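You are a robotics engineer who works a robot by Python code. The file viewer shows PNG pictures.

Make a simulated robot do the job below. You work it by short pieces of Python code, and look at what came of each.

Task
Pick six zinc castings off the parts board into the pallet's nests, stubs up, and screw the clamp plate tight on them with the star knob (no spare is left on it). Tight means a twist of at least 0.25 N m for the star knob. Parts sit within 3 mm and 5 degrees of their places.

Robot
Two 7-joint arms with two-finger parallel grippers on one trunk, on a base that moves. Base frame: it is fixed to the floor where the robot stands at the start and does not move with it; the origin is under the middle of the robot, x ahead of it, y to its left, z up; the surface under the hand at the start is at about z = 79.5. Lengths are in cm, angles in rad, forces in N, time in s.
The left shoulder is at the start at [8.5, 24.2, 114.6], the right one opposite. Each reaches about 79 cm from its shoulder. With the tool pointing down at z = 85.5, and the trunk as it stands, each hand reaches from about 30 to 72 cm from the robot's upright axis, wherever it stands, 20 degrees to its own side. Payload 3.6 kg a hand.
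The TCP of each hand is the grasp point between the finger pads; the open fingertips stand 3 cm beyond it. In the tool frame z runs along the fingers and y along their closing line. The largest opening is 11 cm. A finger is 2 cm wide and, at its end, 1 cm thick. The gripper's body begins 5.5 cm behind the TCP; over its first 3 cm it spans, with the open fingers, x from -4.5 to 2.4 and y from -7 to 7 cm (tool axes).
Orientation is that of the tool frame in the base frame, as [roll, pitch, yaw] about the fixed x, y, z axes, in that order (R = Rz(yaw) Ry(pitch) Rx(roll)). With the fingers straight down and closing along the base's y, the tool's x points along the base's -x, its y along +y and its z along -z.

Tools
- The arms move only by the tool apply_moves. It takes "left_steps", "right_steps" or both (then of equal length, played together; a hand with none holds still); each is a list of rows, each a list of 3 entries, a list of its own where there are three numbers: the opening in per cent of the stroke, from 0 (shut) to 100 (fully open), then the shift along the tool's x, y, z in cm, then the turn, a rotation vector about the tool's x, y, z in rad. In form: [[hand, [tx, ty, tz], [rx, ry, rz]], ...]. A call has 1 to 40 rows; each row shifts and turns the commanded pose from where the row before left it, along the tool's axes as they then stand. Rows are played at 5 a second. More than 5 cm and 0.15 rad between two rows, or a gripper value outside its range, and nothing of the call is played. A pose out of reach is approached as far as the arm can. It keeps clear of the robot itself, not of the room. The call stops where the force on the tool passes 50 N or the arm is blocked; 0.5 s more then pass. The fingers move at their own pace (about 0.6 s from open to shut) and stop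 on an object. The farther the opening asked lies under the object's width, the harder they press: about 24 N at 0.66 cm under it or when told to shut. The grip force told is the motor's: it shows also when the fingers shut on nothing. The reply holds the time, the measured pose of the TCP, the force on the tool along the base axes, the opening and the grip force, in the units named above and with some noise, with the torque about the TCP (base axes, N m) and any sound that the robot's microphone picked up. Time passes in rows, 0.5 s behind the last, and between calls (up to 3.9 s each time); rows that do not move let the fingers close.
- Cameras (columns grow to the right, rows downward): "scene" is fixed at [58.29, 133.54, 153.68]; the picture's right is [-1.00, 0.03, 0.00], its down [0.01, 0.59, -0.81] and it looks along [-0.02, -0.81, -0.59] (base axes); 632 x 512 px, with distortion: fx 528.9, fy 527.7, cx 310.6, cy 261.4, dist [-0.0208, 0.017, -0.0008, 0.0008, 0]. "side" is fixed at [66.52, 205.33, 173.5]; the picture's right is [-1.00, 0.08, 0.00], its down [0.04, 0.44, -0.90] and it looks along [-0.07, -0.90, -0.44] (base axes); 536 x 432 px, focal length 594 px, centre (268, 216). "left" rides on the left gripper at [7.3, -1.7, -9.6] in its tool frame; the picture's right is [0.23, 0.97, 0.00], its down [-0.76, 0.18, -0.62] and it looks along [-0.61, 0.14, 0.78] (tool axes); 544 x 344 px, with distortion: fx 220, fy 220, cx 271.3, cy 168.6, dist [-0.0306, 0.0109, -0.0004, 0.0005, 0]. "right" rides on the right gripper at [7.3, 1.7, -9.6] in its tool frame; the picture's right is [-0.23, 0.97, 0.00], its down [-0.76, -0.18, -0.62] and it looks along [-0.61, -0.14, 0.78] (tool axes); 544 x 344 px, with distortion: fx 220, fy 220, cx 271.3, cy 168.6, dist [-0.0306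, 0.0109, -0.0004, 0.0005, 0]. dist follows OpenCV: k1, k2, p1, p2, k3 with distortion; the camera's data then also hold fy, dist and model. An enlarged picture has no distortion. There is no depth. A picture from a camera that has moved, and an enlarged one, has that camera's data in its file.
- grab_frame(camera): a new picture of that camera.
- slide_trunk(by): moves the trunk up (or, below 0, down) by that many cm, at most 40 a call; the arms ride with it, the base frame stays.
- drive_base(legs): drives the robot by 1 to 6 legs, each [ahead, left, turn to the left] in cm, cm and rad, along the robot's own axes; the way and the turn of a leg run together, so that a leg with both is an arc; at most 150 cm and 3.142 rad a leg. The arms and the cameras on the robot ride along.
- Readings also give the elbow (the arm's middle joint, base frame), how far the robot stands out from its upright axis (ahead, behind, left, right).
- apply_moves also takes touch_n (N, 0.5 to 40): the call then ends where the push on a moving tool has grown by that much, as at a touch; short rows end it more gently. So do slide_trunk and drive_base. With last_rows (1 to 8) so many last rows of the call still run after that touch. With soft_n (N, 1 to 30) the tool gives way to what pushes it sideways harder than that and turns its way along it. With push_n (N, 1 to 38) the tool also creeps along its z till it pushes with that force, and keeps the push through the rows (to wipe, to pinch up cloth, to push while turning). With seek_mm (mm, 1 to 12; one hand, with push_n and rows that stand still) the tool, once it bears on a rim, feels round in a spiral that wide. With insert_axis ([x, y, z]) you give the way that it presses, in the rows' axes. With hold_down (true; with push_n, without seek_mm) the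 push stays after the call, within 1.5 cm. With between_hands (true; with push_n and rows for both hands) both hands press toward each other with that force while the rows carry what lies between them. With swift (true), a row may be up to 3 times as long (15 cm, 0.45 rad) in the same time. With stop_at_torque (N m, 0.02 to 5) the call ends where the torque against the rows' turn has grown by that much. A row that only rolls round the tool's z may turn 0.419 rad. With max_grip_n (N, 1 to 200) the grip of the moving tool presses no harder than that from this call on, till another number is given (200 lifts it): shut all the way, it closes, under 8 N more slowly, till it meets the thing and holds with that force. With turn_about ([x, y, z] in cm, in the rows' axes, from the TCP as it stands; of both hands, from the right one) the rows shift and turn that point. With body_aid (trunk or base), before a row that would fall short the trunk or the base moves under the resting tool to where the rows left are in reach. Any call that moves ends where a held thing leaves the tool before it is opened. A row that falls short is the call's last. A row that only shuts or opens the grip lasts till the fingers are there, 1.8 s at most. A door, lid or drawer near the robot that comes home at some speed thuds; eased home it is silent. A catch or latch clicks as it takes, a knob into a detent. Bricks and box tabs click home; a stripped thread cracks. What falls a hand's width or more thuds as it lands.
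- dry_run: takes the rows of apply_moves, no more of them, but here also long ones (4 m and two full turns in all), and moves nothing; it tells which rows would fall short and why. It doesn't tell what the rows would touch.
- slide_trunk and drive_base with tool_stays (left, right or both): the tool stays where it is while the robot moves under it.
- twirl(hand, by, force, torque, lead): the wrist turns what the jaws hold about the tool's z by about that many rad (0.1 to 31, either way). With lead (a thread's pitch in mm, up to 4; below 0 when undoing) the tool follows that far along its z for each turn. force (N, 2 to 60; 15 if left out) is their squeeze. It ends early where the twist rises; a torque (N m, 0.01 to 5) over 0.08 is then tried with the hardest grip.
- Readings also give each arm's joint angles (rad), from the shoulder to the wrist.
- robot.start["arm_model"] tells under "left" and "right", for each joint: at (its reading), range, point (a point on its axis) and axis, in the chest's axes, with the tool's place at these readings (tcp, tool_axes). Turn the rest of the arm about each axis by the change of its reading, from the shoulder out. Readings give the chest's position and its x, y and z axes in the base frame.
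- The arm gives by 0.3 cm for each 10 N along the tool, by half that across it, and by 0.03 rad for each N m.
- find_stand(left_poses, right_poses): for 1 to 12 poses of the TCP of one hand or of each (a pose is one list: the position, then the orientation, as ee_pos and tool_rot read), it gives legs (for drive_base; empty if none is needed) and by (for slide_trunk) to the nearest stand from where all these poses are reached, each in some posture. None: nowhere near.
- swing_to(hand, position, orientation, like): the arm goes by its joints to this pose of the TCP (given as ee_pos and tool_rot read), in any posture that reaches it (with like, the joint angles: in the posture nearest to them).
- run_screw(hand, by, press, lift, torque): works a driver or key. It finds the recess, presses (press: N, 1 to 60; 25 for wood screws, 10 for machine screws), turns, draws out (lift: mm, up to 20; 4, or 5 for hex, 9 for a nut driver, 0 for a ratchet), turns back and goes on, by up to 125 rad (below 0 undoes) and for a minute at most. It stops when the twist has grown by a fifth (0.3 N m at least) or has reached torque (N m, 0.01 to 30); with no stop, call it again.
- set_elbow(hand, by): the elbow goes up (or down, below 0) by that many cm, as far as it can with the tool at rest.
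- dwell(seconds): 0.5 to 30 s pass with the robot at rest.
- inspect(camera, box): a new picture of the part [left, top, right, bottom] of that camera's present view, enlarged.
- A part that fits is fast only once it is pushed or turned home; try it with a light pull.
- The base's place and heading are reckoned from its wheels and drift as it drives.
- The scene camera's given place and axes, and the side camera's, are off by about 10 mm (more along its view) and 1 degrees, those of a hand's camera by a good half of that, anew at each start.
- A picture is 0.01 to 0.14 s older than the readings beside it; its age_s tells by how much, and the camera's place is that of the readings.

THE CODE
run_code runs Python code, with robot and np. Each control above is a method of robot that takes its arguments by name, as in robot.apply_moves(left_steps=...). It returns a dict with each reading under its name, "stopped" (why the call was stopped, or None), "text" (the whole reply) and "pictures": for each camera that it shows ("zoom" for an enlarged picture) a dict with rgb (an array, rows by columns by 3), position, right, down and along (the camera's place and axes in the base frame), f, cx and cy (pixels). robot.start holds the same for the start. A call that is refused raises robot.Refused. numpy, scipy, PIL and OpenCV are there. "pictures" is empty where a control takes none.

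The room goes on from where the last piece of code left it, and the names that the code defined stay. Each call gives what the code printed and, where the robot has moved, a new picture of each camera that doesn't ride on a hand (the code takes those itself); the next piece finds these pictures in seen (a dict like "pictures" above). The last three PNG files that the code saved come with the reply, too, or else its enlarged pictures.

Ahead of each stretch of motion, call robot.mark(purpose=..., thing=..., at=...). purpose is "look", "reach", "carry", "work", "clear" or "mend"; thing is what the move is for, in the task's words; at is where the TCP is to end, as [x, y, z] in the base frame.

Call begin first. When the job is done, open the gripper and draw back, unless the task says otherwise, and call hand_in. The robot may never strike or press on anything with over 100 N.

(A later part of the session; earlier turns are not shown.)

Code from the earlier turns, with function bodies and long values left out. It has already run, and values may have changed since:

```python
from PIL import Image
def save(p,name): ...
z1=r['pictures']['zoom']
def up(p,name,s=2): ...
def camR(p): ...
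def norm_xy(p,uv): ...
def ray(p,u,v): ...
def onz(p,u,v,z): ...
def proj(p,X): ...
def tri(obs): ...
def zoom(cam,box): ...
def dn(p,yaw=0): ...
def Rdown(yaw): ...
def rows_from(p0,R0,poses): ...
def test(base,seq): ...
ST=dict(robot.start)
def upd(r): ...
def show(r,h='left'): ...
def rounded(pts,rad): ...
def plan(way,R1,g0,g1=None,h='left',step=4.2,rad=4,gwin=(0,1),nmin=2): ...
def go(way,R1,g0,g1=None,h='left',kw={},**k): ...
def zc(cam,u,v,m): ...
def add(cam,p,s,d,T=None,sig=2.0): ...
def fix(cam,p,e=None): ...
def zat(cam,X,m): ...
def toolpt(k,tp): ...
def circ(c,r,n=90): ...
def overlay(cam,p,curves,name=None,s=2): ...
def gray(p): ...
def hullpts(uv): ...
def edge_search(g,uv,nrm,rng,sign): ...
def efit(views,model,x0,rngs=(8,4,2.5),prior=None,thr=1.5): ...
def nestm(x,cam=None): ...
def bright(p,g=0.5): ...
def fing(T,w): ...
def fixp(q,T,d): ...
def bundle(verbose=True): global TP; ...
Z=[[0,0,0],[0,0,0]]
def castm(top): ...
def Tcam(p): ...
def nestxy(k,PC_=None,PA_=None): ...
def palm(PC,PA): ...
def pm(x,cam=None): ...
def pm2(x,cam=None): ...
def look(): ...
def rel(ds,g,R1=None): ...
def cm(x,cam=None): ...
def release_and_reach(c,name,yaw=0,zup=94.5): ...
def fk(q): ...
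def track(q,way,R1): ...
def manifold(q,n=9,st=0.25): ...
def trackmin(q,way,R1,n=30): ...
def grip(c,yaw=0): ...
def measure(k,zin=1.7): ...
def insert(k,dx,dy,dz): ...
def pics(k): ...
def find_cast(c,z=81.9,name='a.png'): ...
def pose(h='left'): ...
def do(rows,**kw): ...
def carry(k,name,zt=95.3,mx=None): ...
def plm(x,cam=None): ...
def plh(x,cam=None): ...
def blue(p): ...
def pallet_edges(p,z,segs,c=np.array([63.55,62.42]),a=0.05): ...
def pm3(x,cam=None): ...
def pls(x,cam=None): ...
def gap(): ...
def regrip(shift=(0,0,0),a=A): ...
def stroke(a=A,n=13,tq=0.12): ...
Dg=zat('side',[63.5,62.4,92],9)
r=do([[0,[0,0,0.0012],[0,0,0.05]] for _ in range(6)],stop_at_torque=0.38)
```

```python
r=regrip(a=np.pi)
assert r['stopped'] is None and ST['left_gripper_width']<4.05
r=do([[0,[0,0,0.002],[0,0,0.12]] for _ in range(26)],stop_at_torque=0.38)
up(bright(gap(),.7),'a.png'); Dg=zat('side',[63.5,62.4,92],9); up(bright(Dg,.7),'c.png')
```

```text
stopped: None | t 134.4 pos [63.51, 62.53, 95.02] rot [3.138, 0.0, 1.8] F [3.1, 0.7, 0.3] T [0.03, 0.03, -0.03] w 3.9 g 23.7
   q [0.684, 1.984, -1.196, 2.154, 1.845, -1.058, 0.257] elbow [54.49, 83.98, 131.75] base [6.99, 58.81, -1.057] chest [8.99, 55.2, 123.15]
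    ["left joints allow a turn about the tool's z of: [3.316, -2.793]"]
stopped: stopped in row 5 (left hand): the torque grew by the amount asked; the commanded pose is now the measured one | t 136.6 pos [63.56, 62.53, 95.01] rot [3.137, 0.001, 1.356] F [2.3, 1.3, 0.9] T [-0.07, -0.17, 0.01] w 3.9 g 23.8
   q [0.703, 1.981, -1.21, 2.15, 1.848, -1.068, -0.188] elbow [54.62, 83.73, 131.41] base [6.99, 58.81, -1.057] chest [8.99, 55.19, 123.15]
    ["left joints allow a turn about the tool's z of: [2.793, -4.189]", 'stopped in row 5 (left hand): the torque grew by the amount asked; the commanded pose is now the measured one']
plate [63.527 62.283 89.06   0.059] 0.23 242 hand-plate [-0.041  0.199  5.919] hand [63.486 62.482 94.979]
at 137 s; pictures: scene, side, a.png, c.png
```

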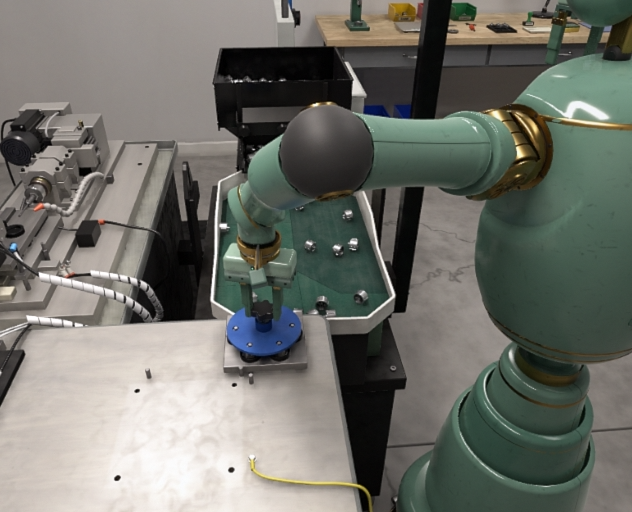

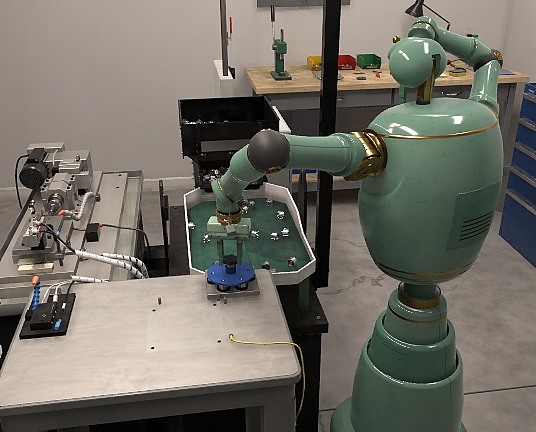

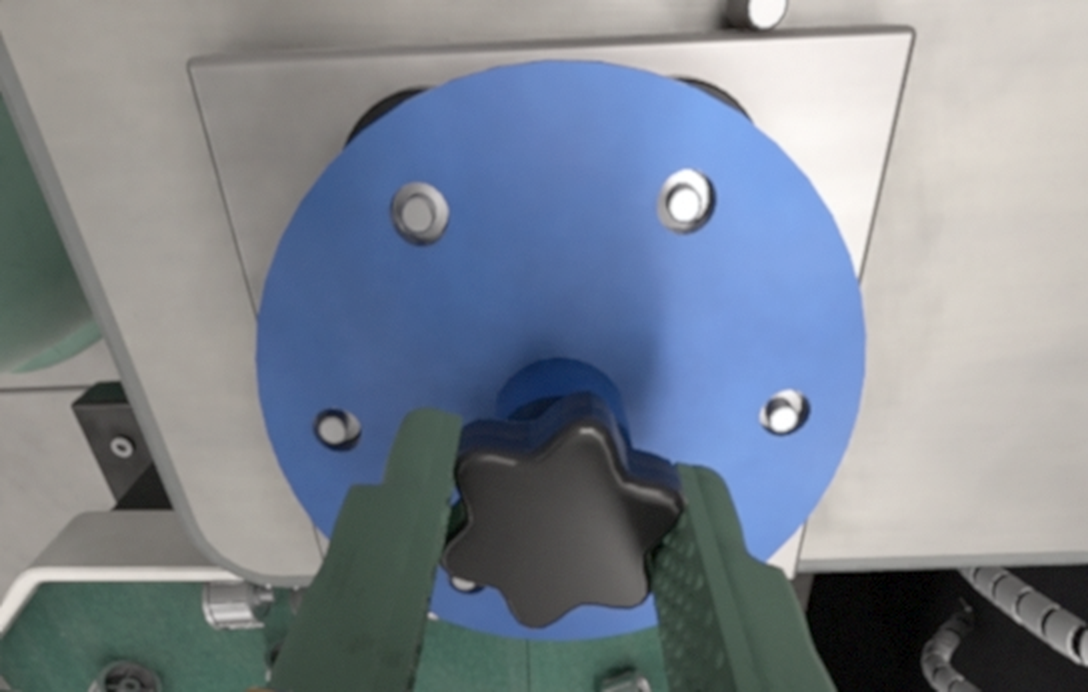

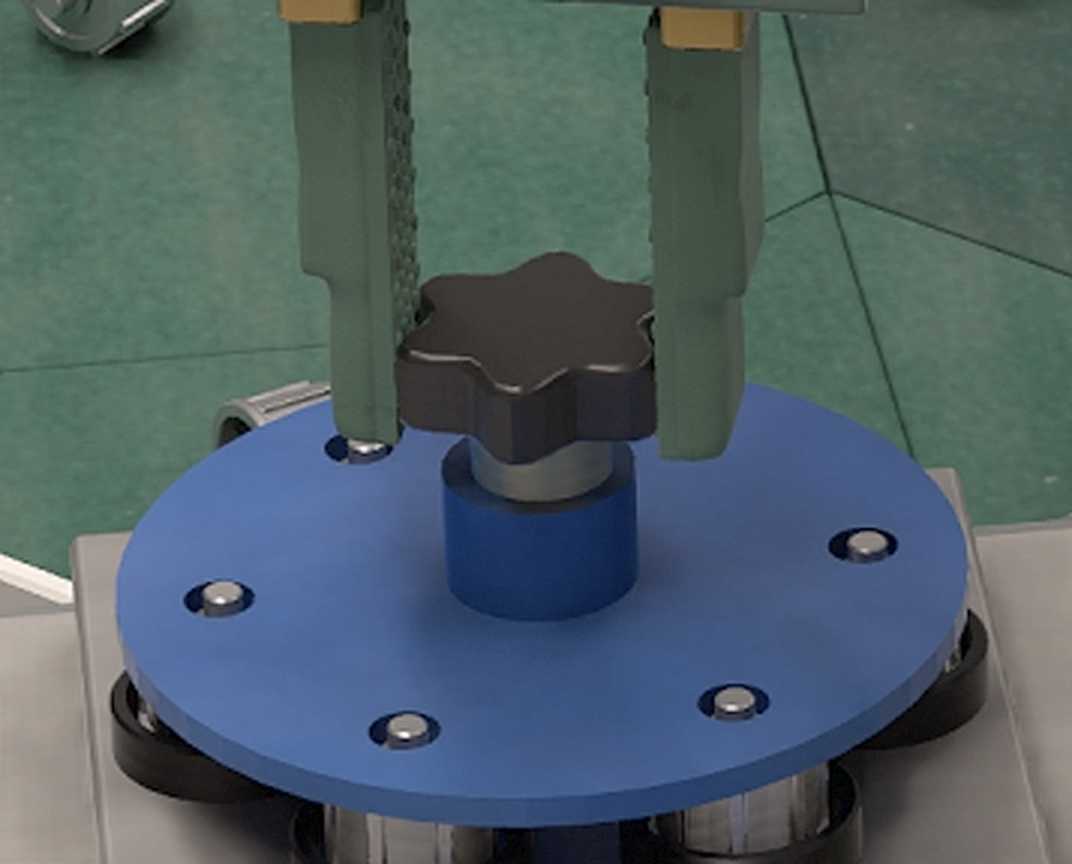

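```python
r=do([[0,[0,0,0],[0,0,0.025]] for _ in range(4)]+[[0,*Z]]*2,stop_at_torque=0.7)
```

```text
stopped: None | t 138.6 pos [63.57, 62.58, 95.11] rot [3.139, -0.003, 1.269] F [4.3, 0.1, 0.2] T [0.07, -0.14, 0.26] w 3.9 g 24.1
   q [0.707, 1.979, -1.211, 2.15, 1.848, -1.07, -0.274] elbow [54.62, 83.73, 131.41] base [6.99, 58.81, -1.057] chest [8.97, 55.2, 123.15]
    ["left joints allow a turn about the tool's z of: [2.793, -4.363]"]
at 139 s; pictures: scene, side
```

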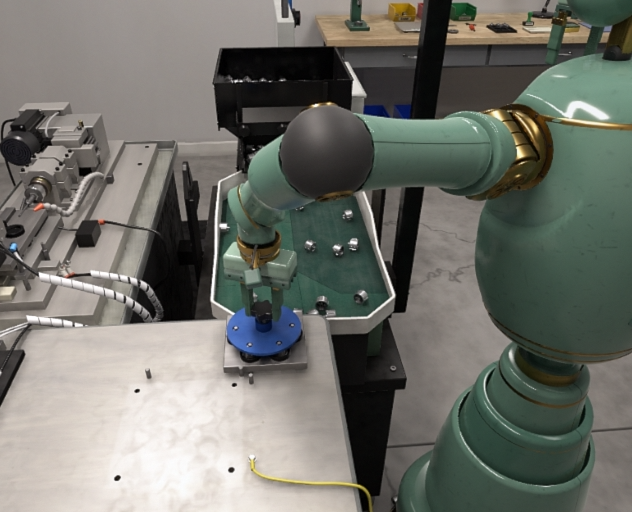

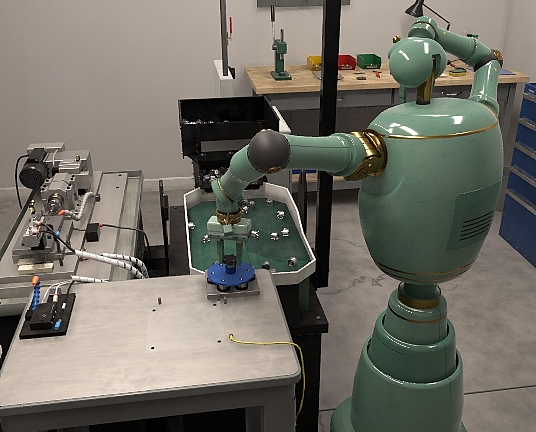

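```python
r=do([[0,[0,0,0.001],[0,0,0.07]] for _ in range(8)]+[[0,*Z]]*2,stop_at_torque=0.5)
up(bright(gap(),.7),'a.png'); Dg=zat('side',[63.5,62.4,91],8); up(bright(Dg,.7),'c.png')
```

```text
stopped: stopped in row 7 (left hand): the torque grew by the amount asked; the commanded pose is now the measured one | t 141.8 pos [63.62, 62.57, 95.1] rot [-3.141, -0.001, 0.854] F [0.4, 0.4, 0.6] T [0.13, -0.05, -0.13] w 3.92 g 23.9
   q [0.726, 1.974, -1.222, 2.143, 1.855, -1.084, -0.695] elbow [54.37, 84.09, 131.59] base [6.99, 58.81, -1.057] chest [8.94, 55.19, 123.11]
    ["left joints allow a turn about the tool's z of: [2.269, -4.712]", 'stopped in row 7 (left hand): the torque grew by the amount asked; the commanded pose is now the measured one']
plate [63.37  62.463 89.123  0.055] 0.25 191 hand-plate [0.089 0.164 5.941] hand [63.46  62.627 95.064]
at 142 s; pictures: scene, side, a.png, c.png
```

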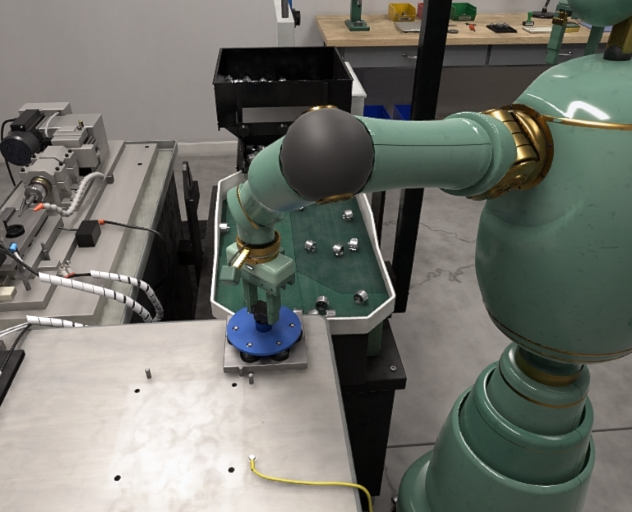

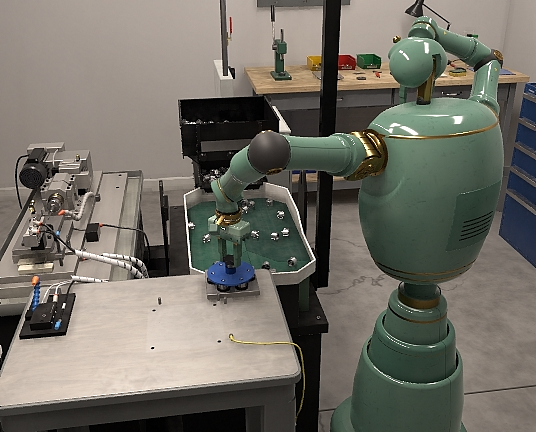

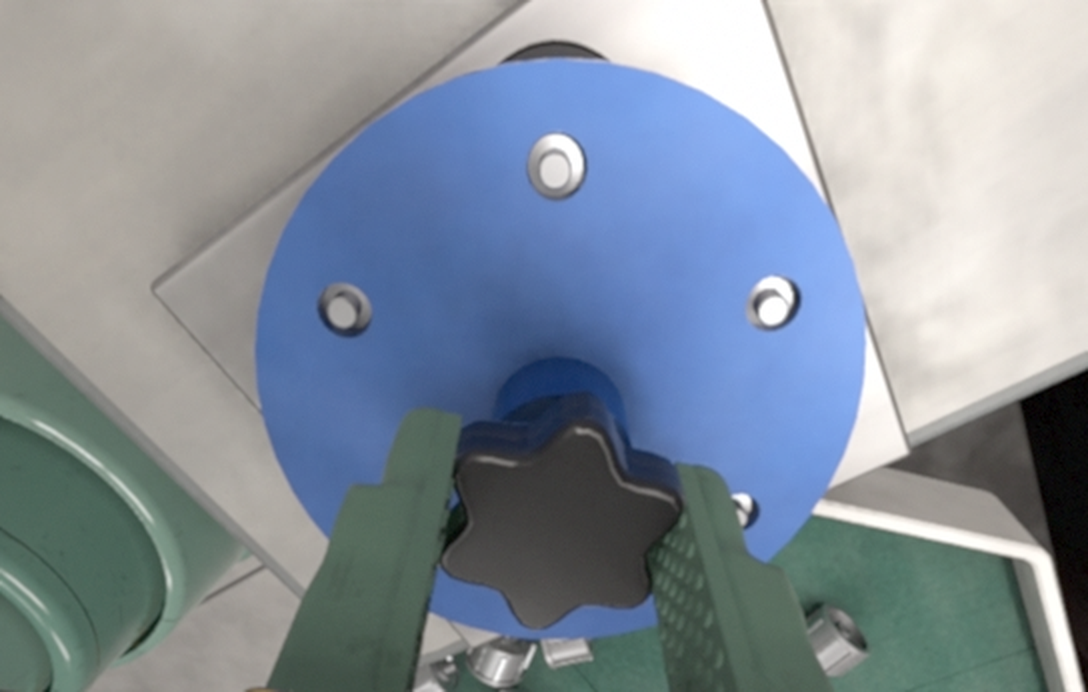

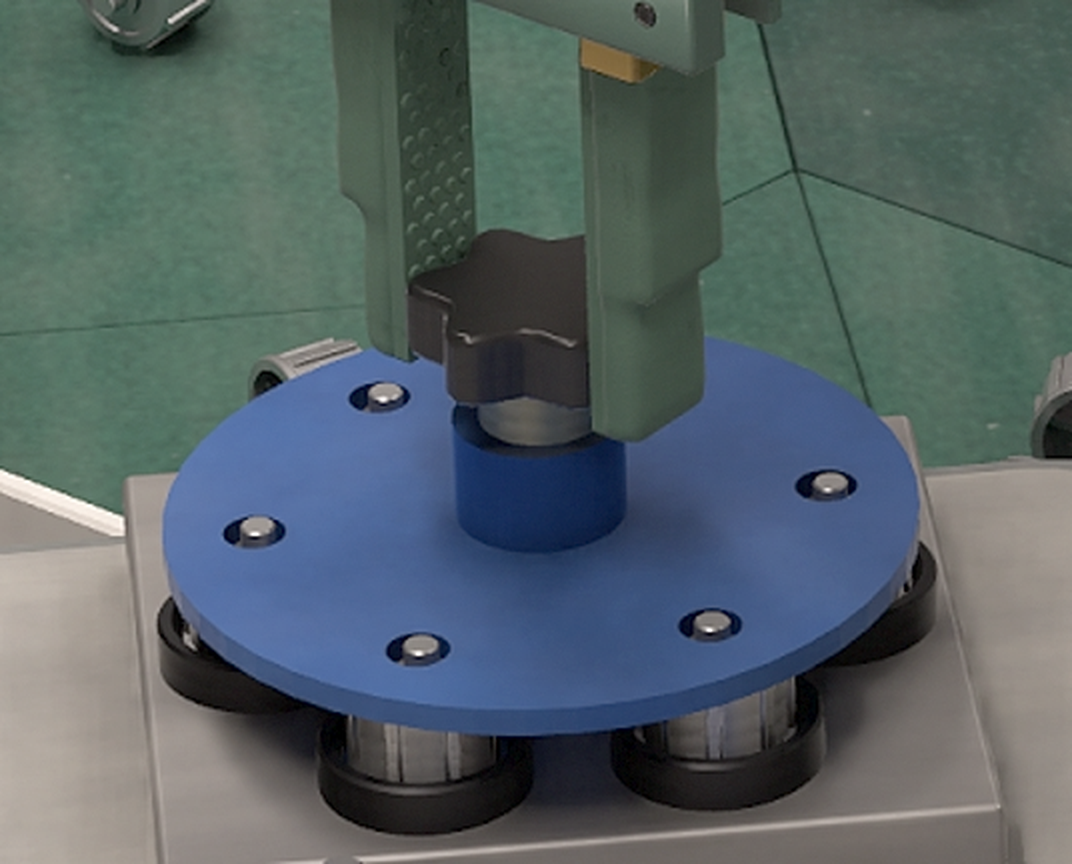

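```python
p0=pose()[0]; tgt=[60.0,62.5,110.0]
robot.mark(purpose='clear',thing='star knob',at=tgt)
rows=[[55,*Z]]+plan([(p0[0],p0[1],103),tgt],None,55,100,rad=4,gwin=(.2,.9)); print(robot.dry_run(left_steps=rows)['text'])
r=do(rows)
up(bright(zat('side',[63.5,62.4,89.5],7),.7),'a.png'); Sf=zat('scene',[63.5,62.4,89.5],5.5); up(bright(Sf,.7),'b.png')
Lf=zat('left',[63.5,62.4,89.5],2.4); z1c=zoom('scene',[205,170,405,340])
im=Image.new('RGB',(1264,860)); im.paste(Image.fromarray(z1['rgb']),(0,0)); im.paste(Image.fromarray(z1c['rgb']),(632,0)); im.paste(Image.fromarray(Lf['rgb']),(360,512)); im.save('c.png')
print(efit([('left',blue(Lf))],plh,[63.6,62.42,89.15,.055,6.589,1.895],rngs=(9,4,2),thr=3,prior=[1,1,1,1,.002,.002]))
```

```text
every row is in reach
stopped: None | t 144.7 pos [60.39, 62.26, 109.88] rot [-3.137, 0.003, 0.863] F [0.2, 0.3, -0.2] T [0.04, -0.01, 0.03] w 10.96 g 0.0
   q [0.778, 2.295, -0.874, 2.288, 2.367, -1.395, -0.702] elbow [47.66, 86.3, 138.75] base [6.99, 58.81, -1.057] chest [8.96, 55.16, 123.06]
    ["left joints allow a turn about the tool's z of: [3.316, -4.014]"]
(array([63.443, 62.388, 89.023,  0.054,  6.617,  1.895]), 0.22495985832006726, 269)
at 145 s; pictures: scene, side, a.png, b.png, c.png
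```

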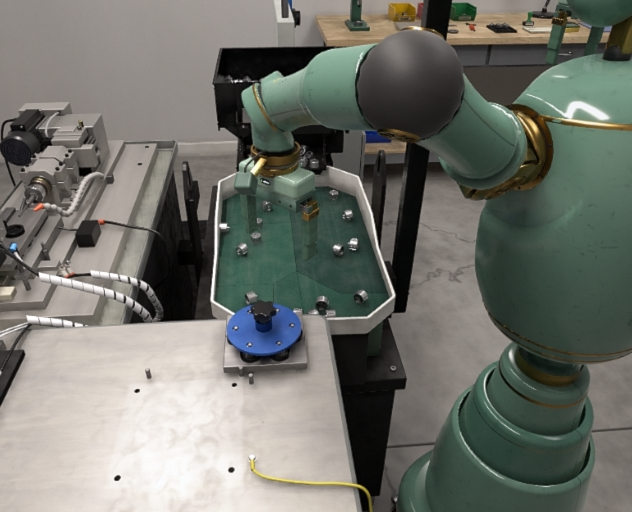

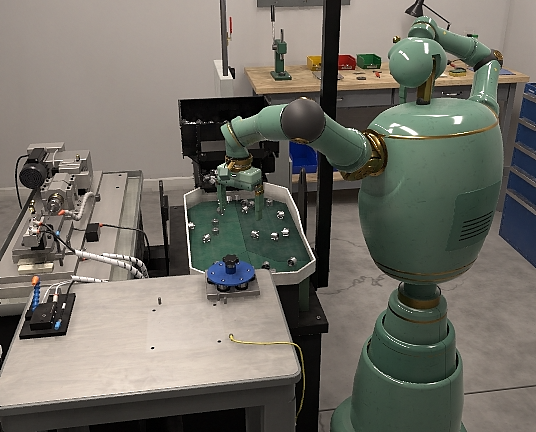

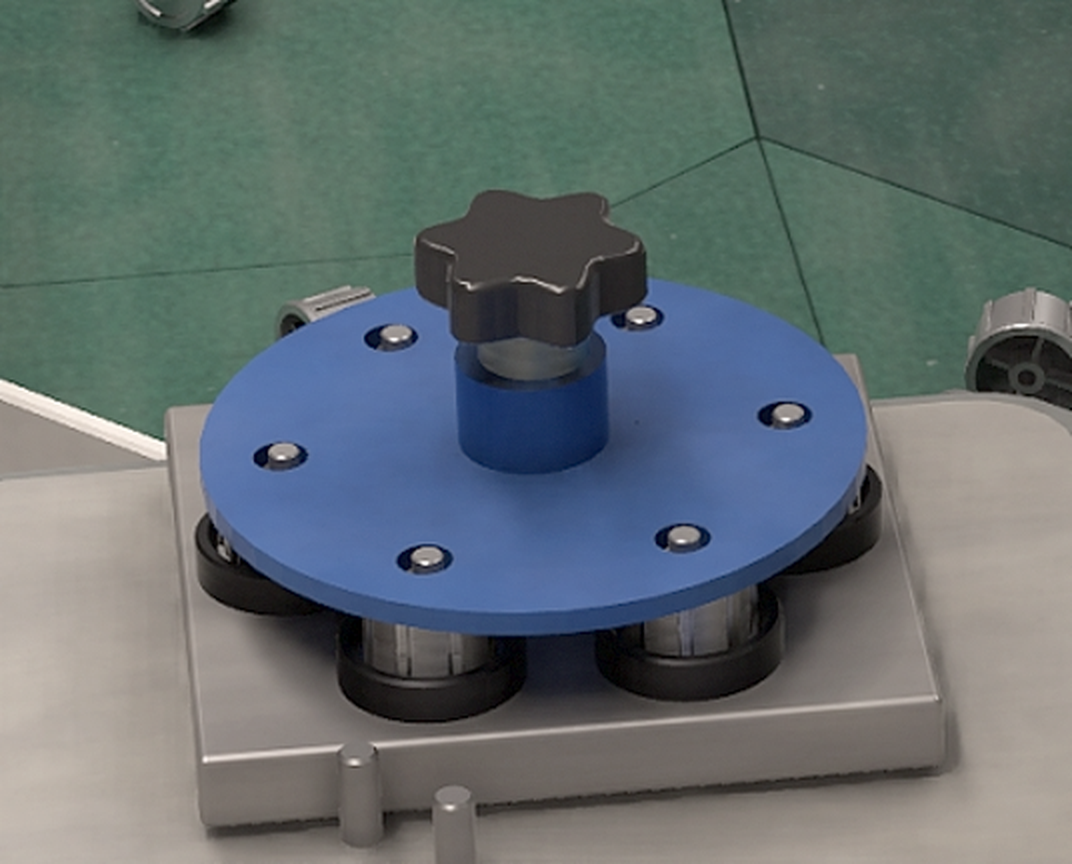

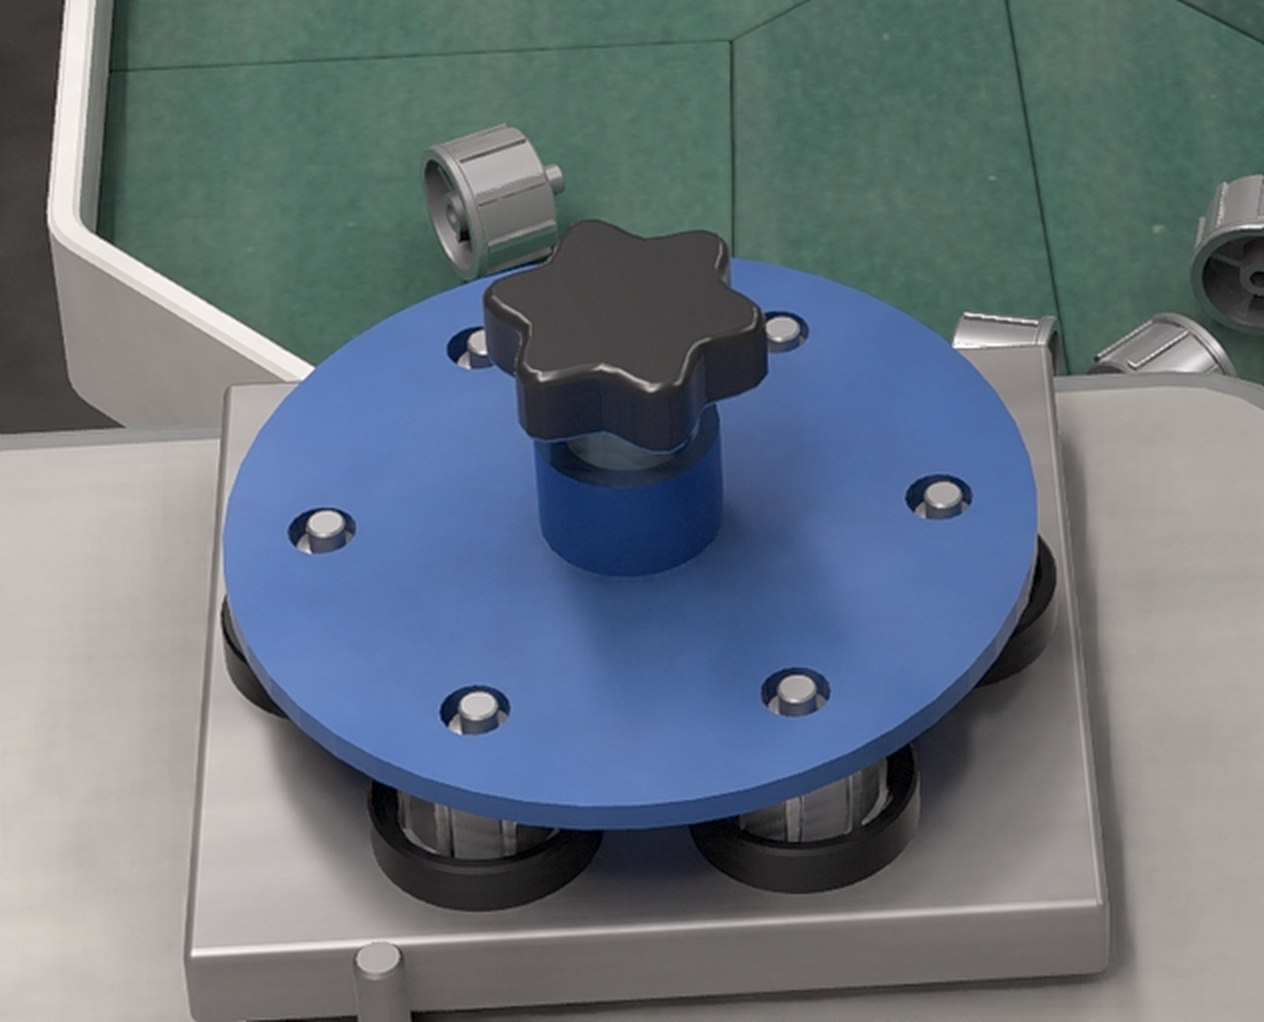

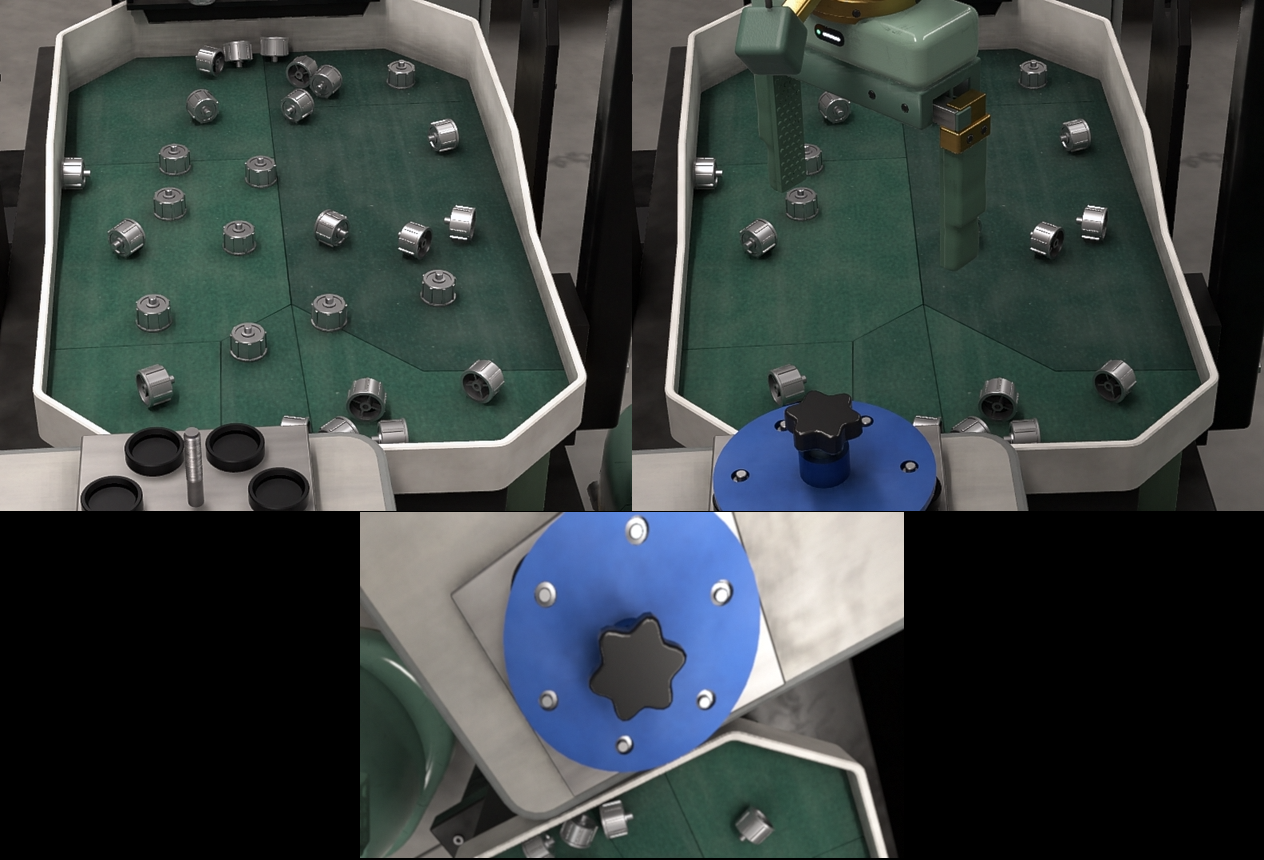

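Request:
hand_in()

```text
Handed in.
```

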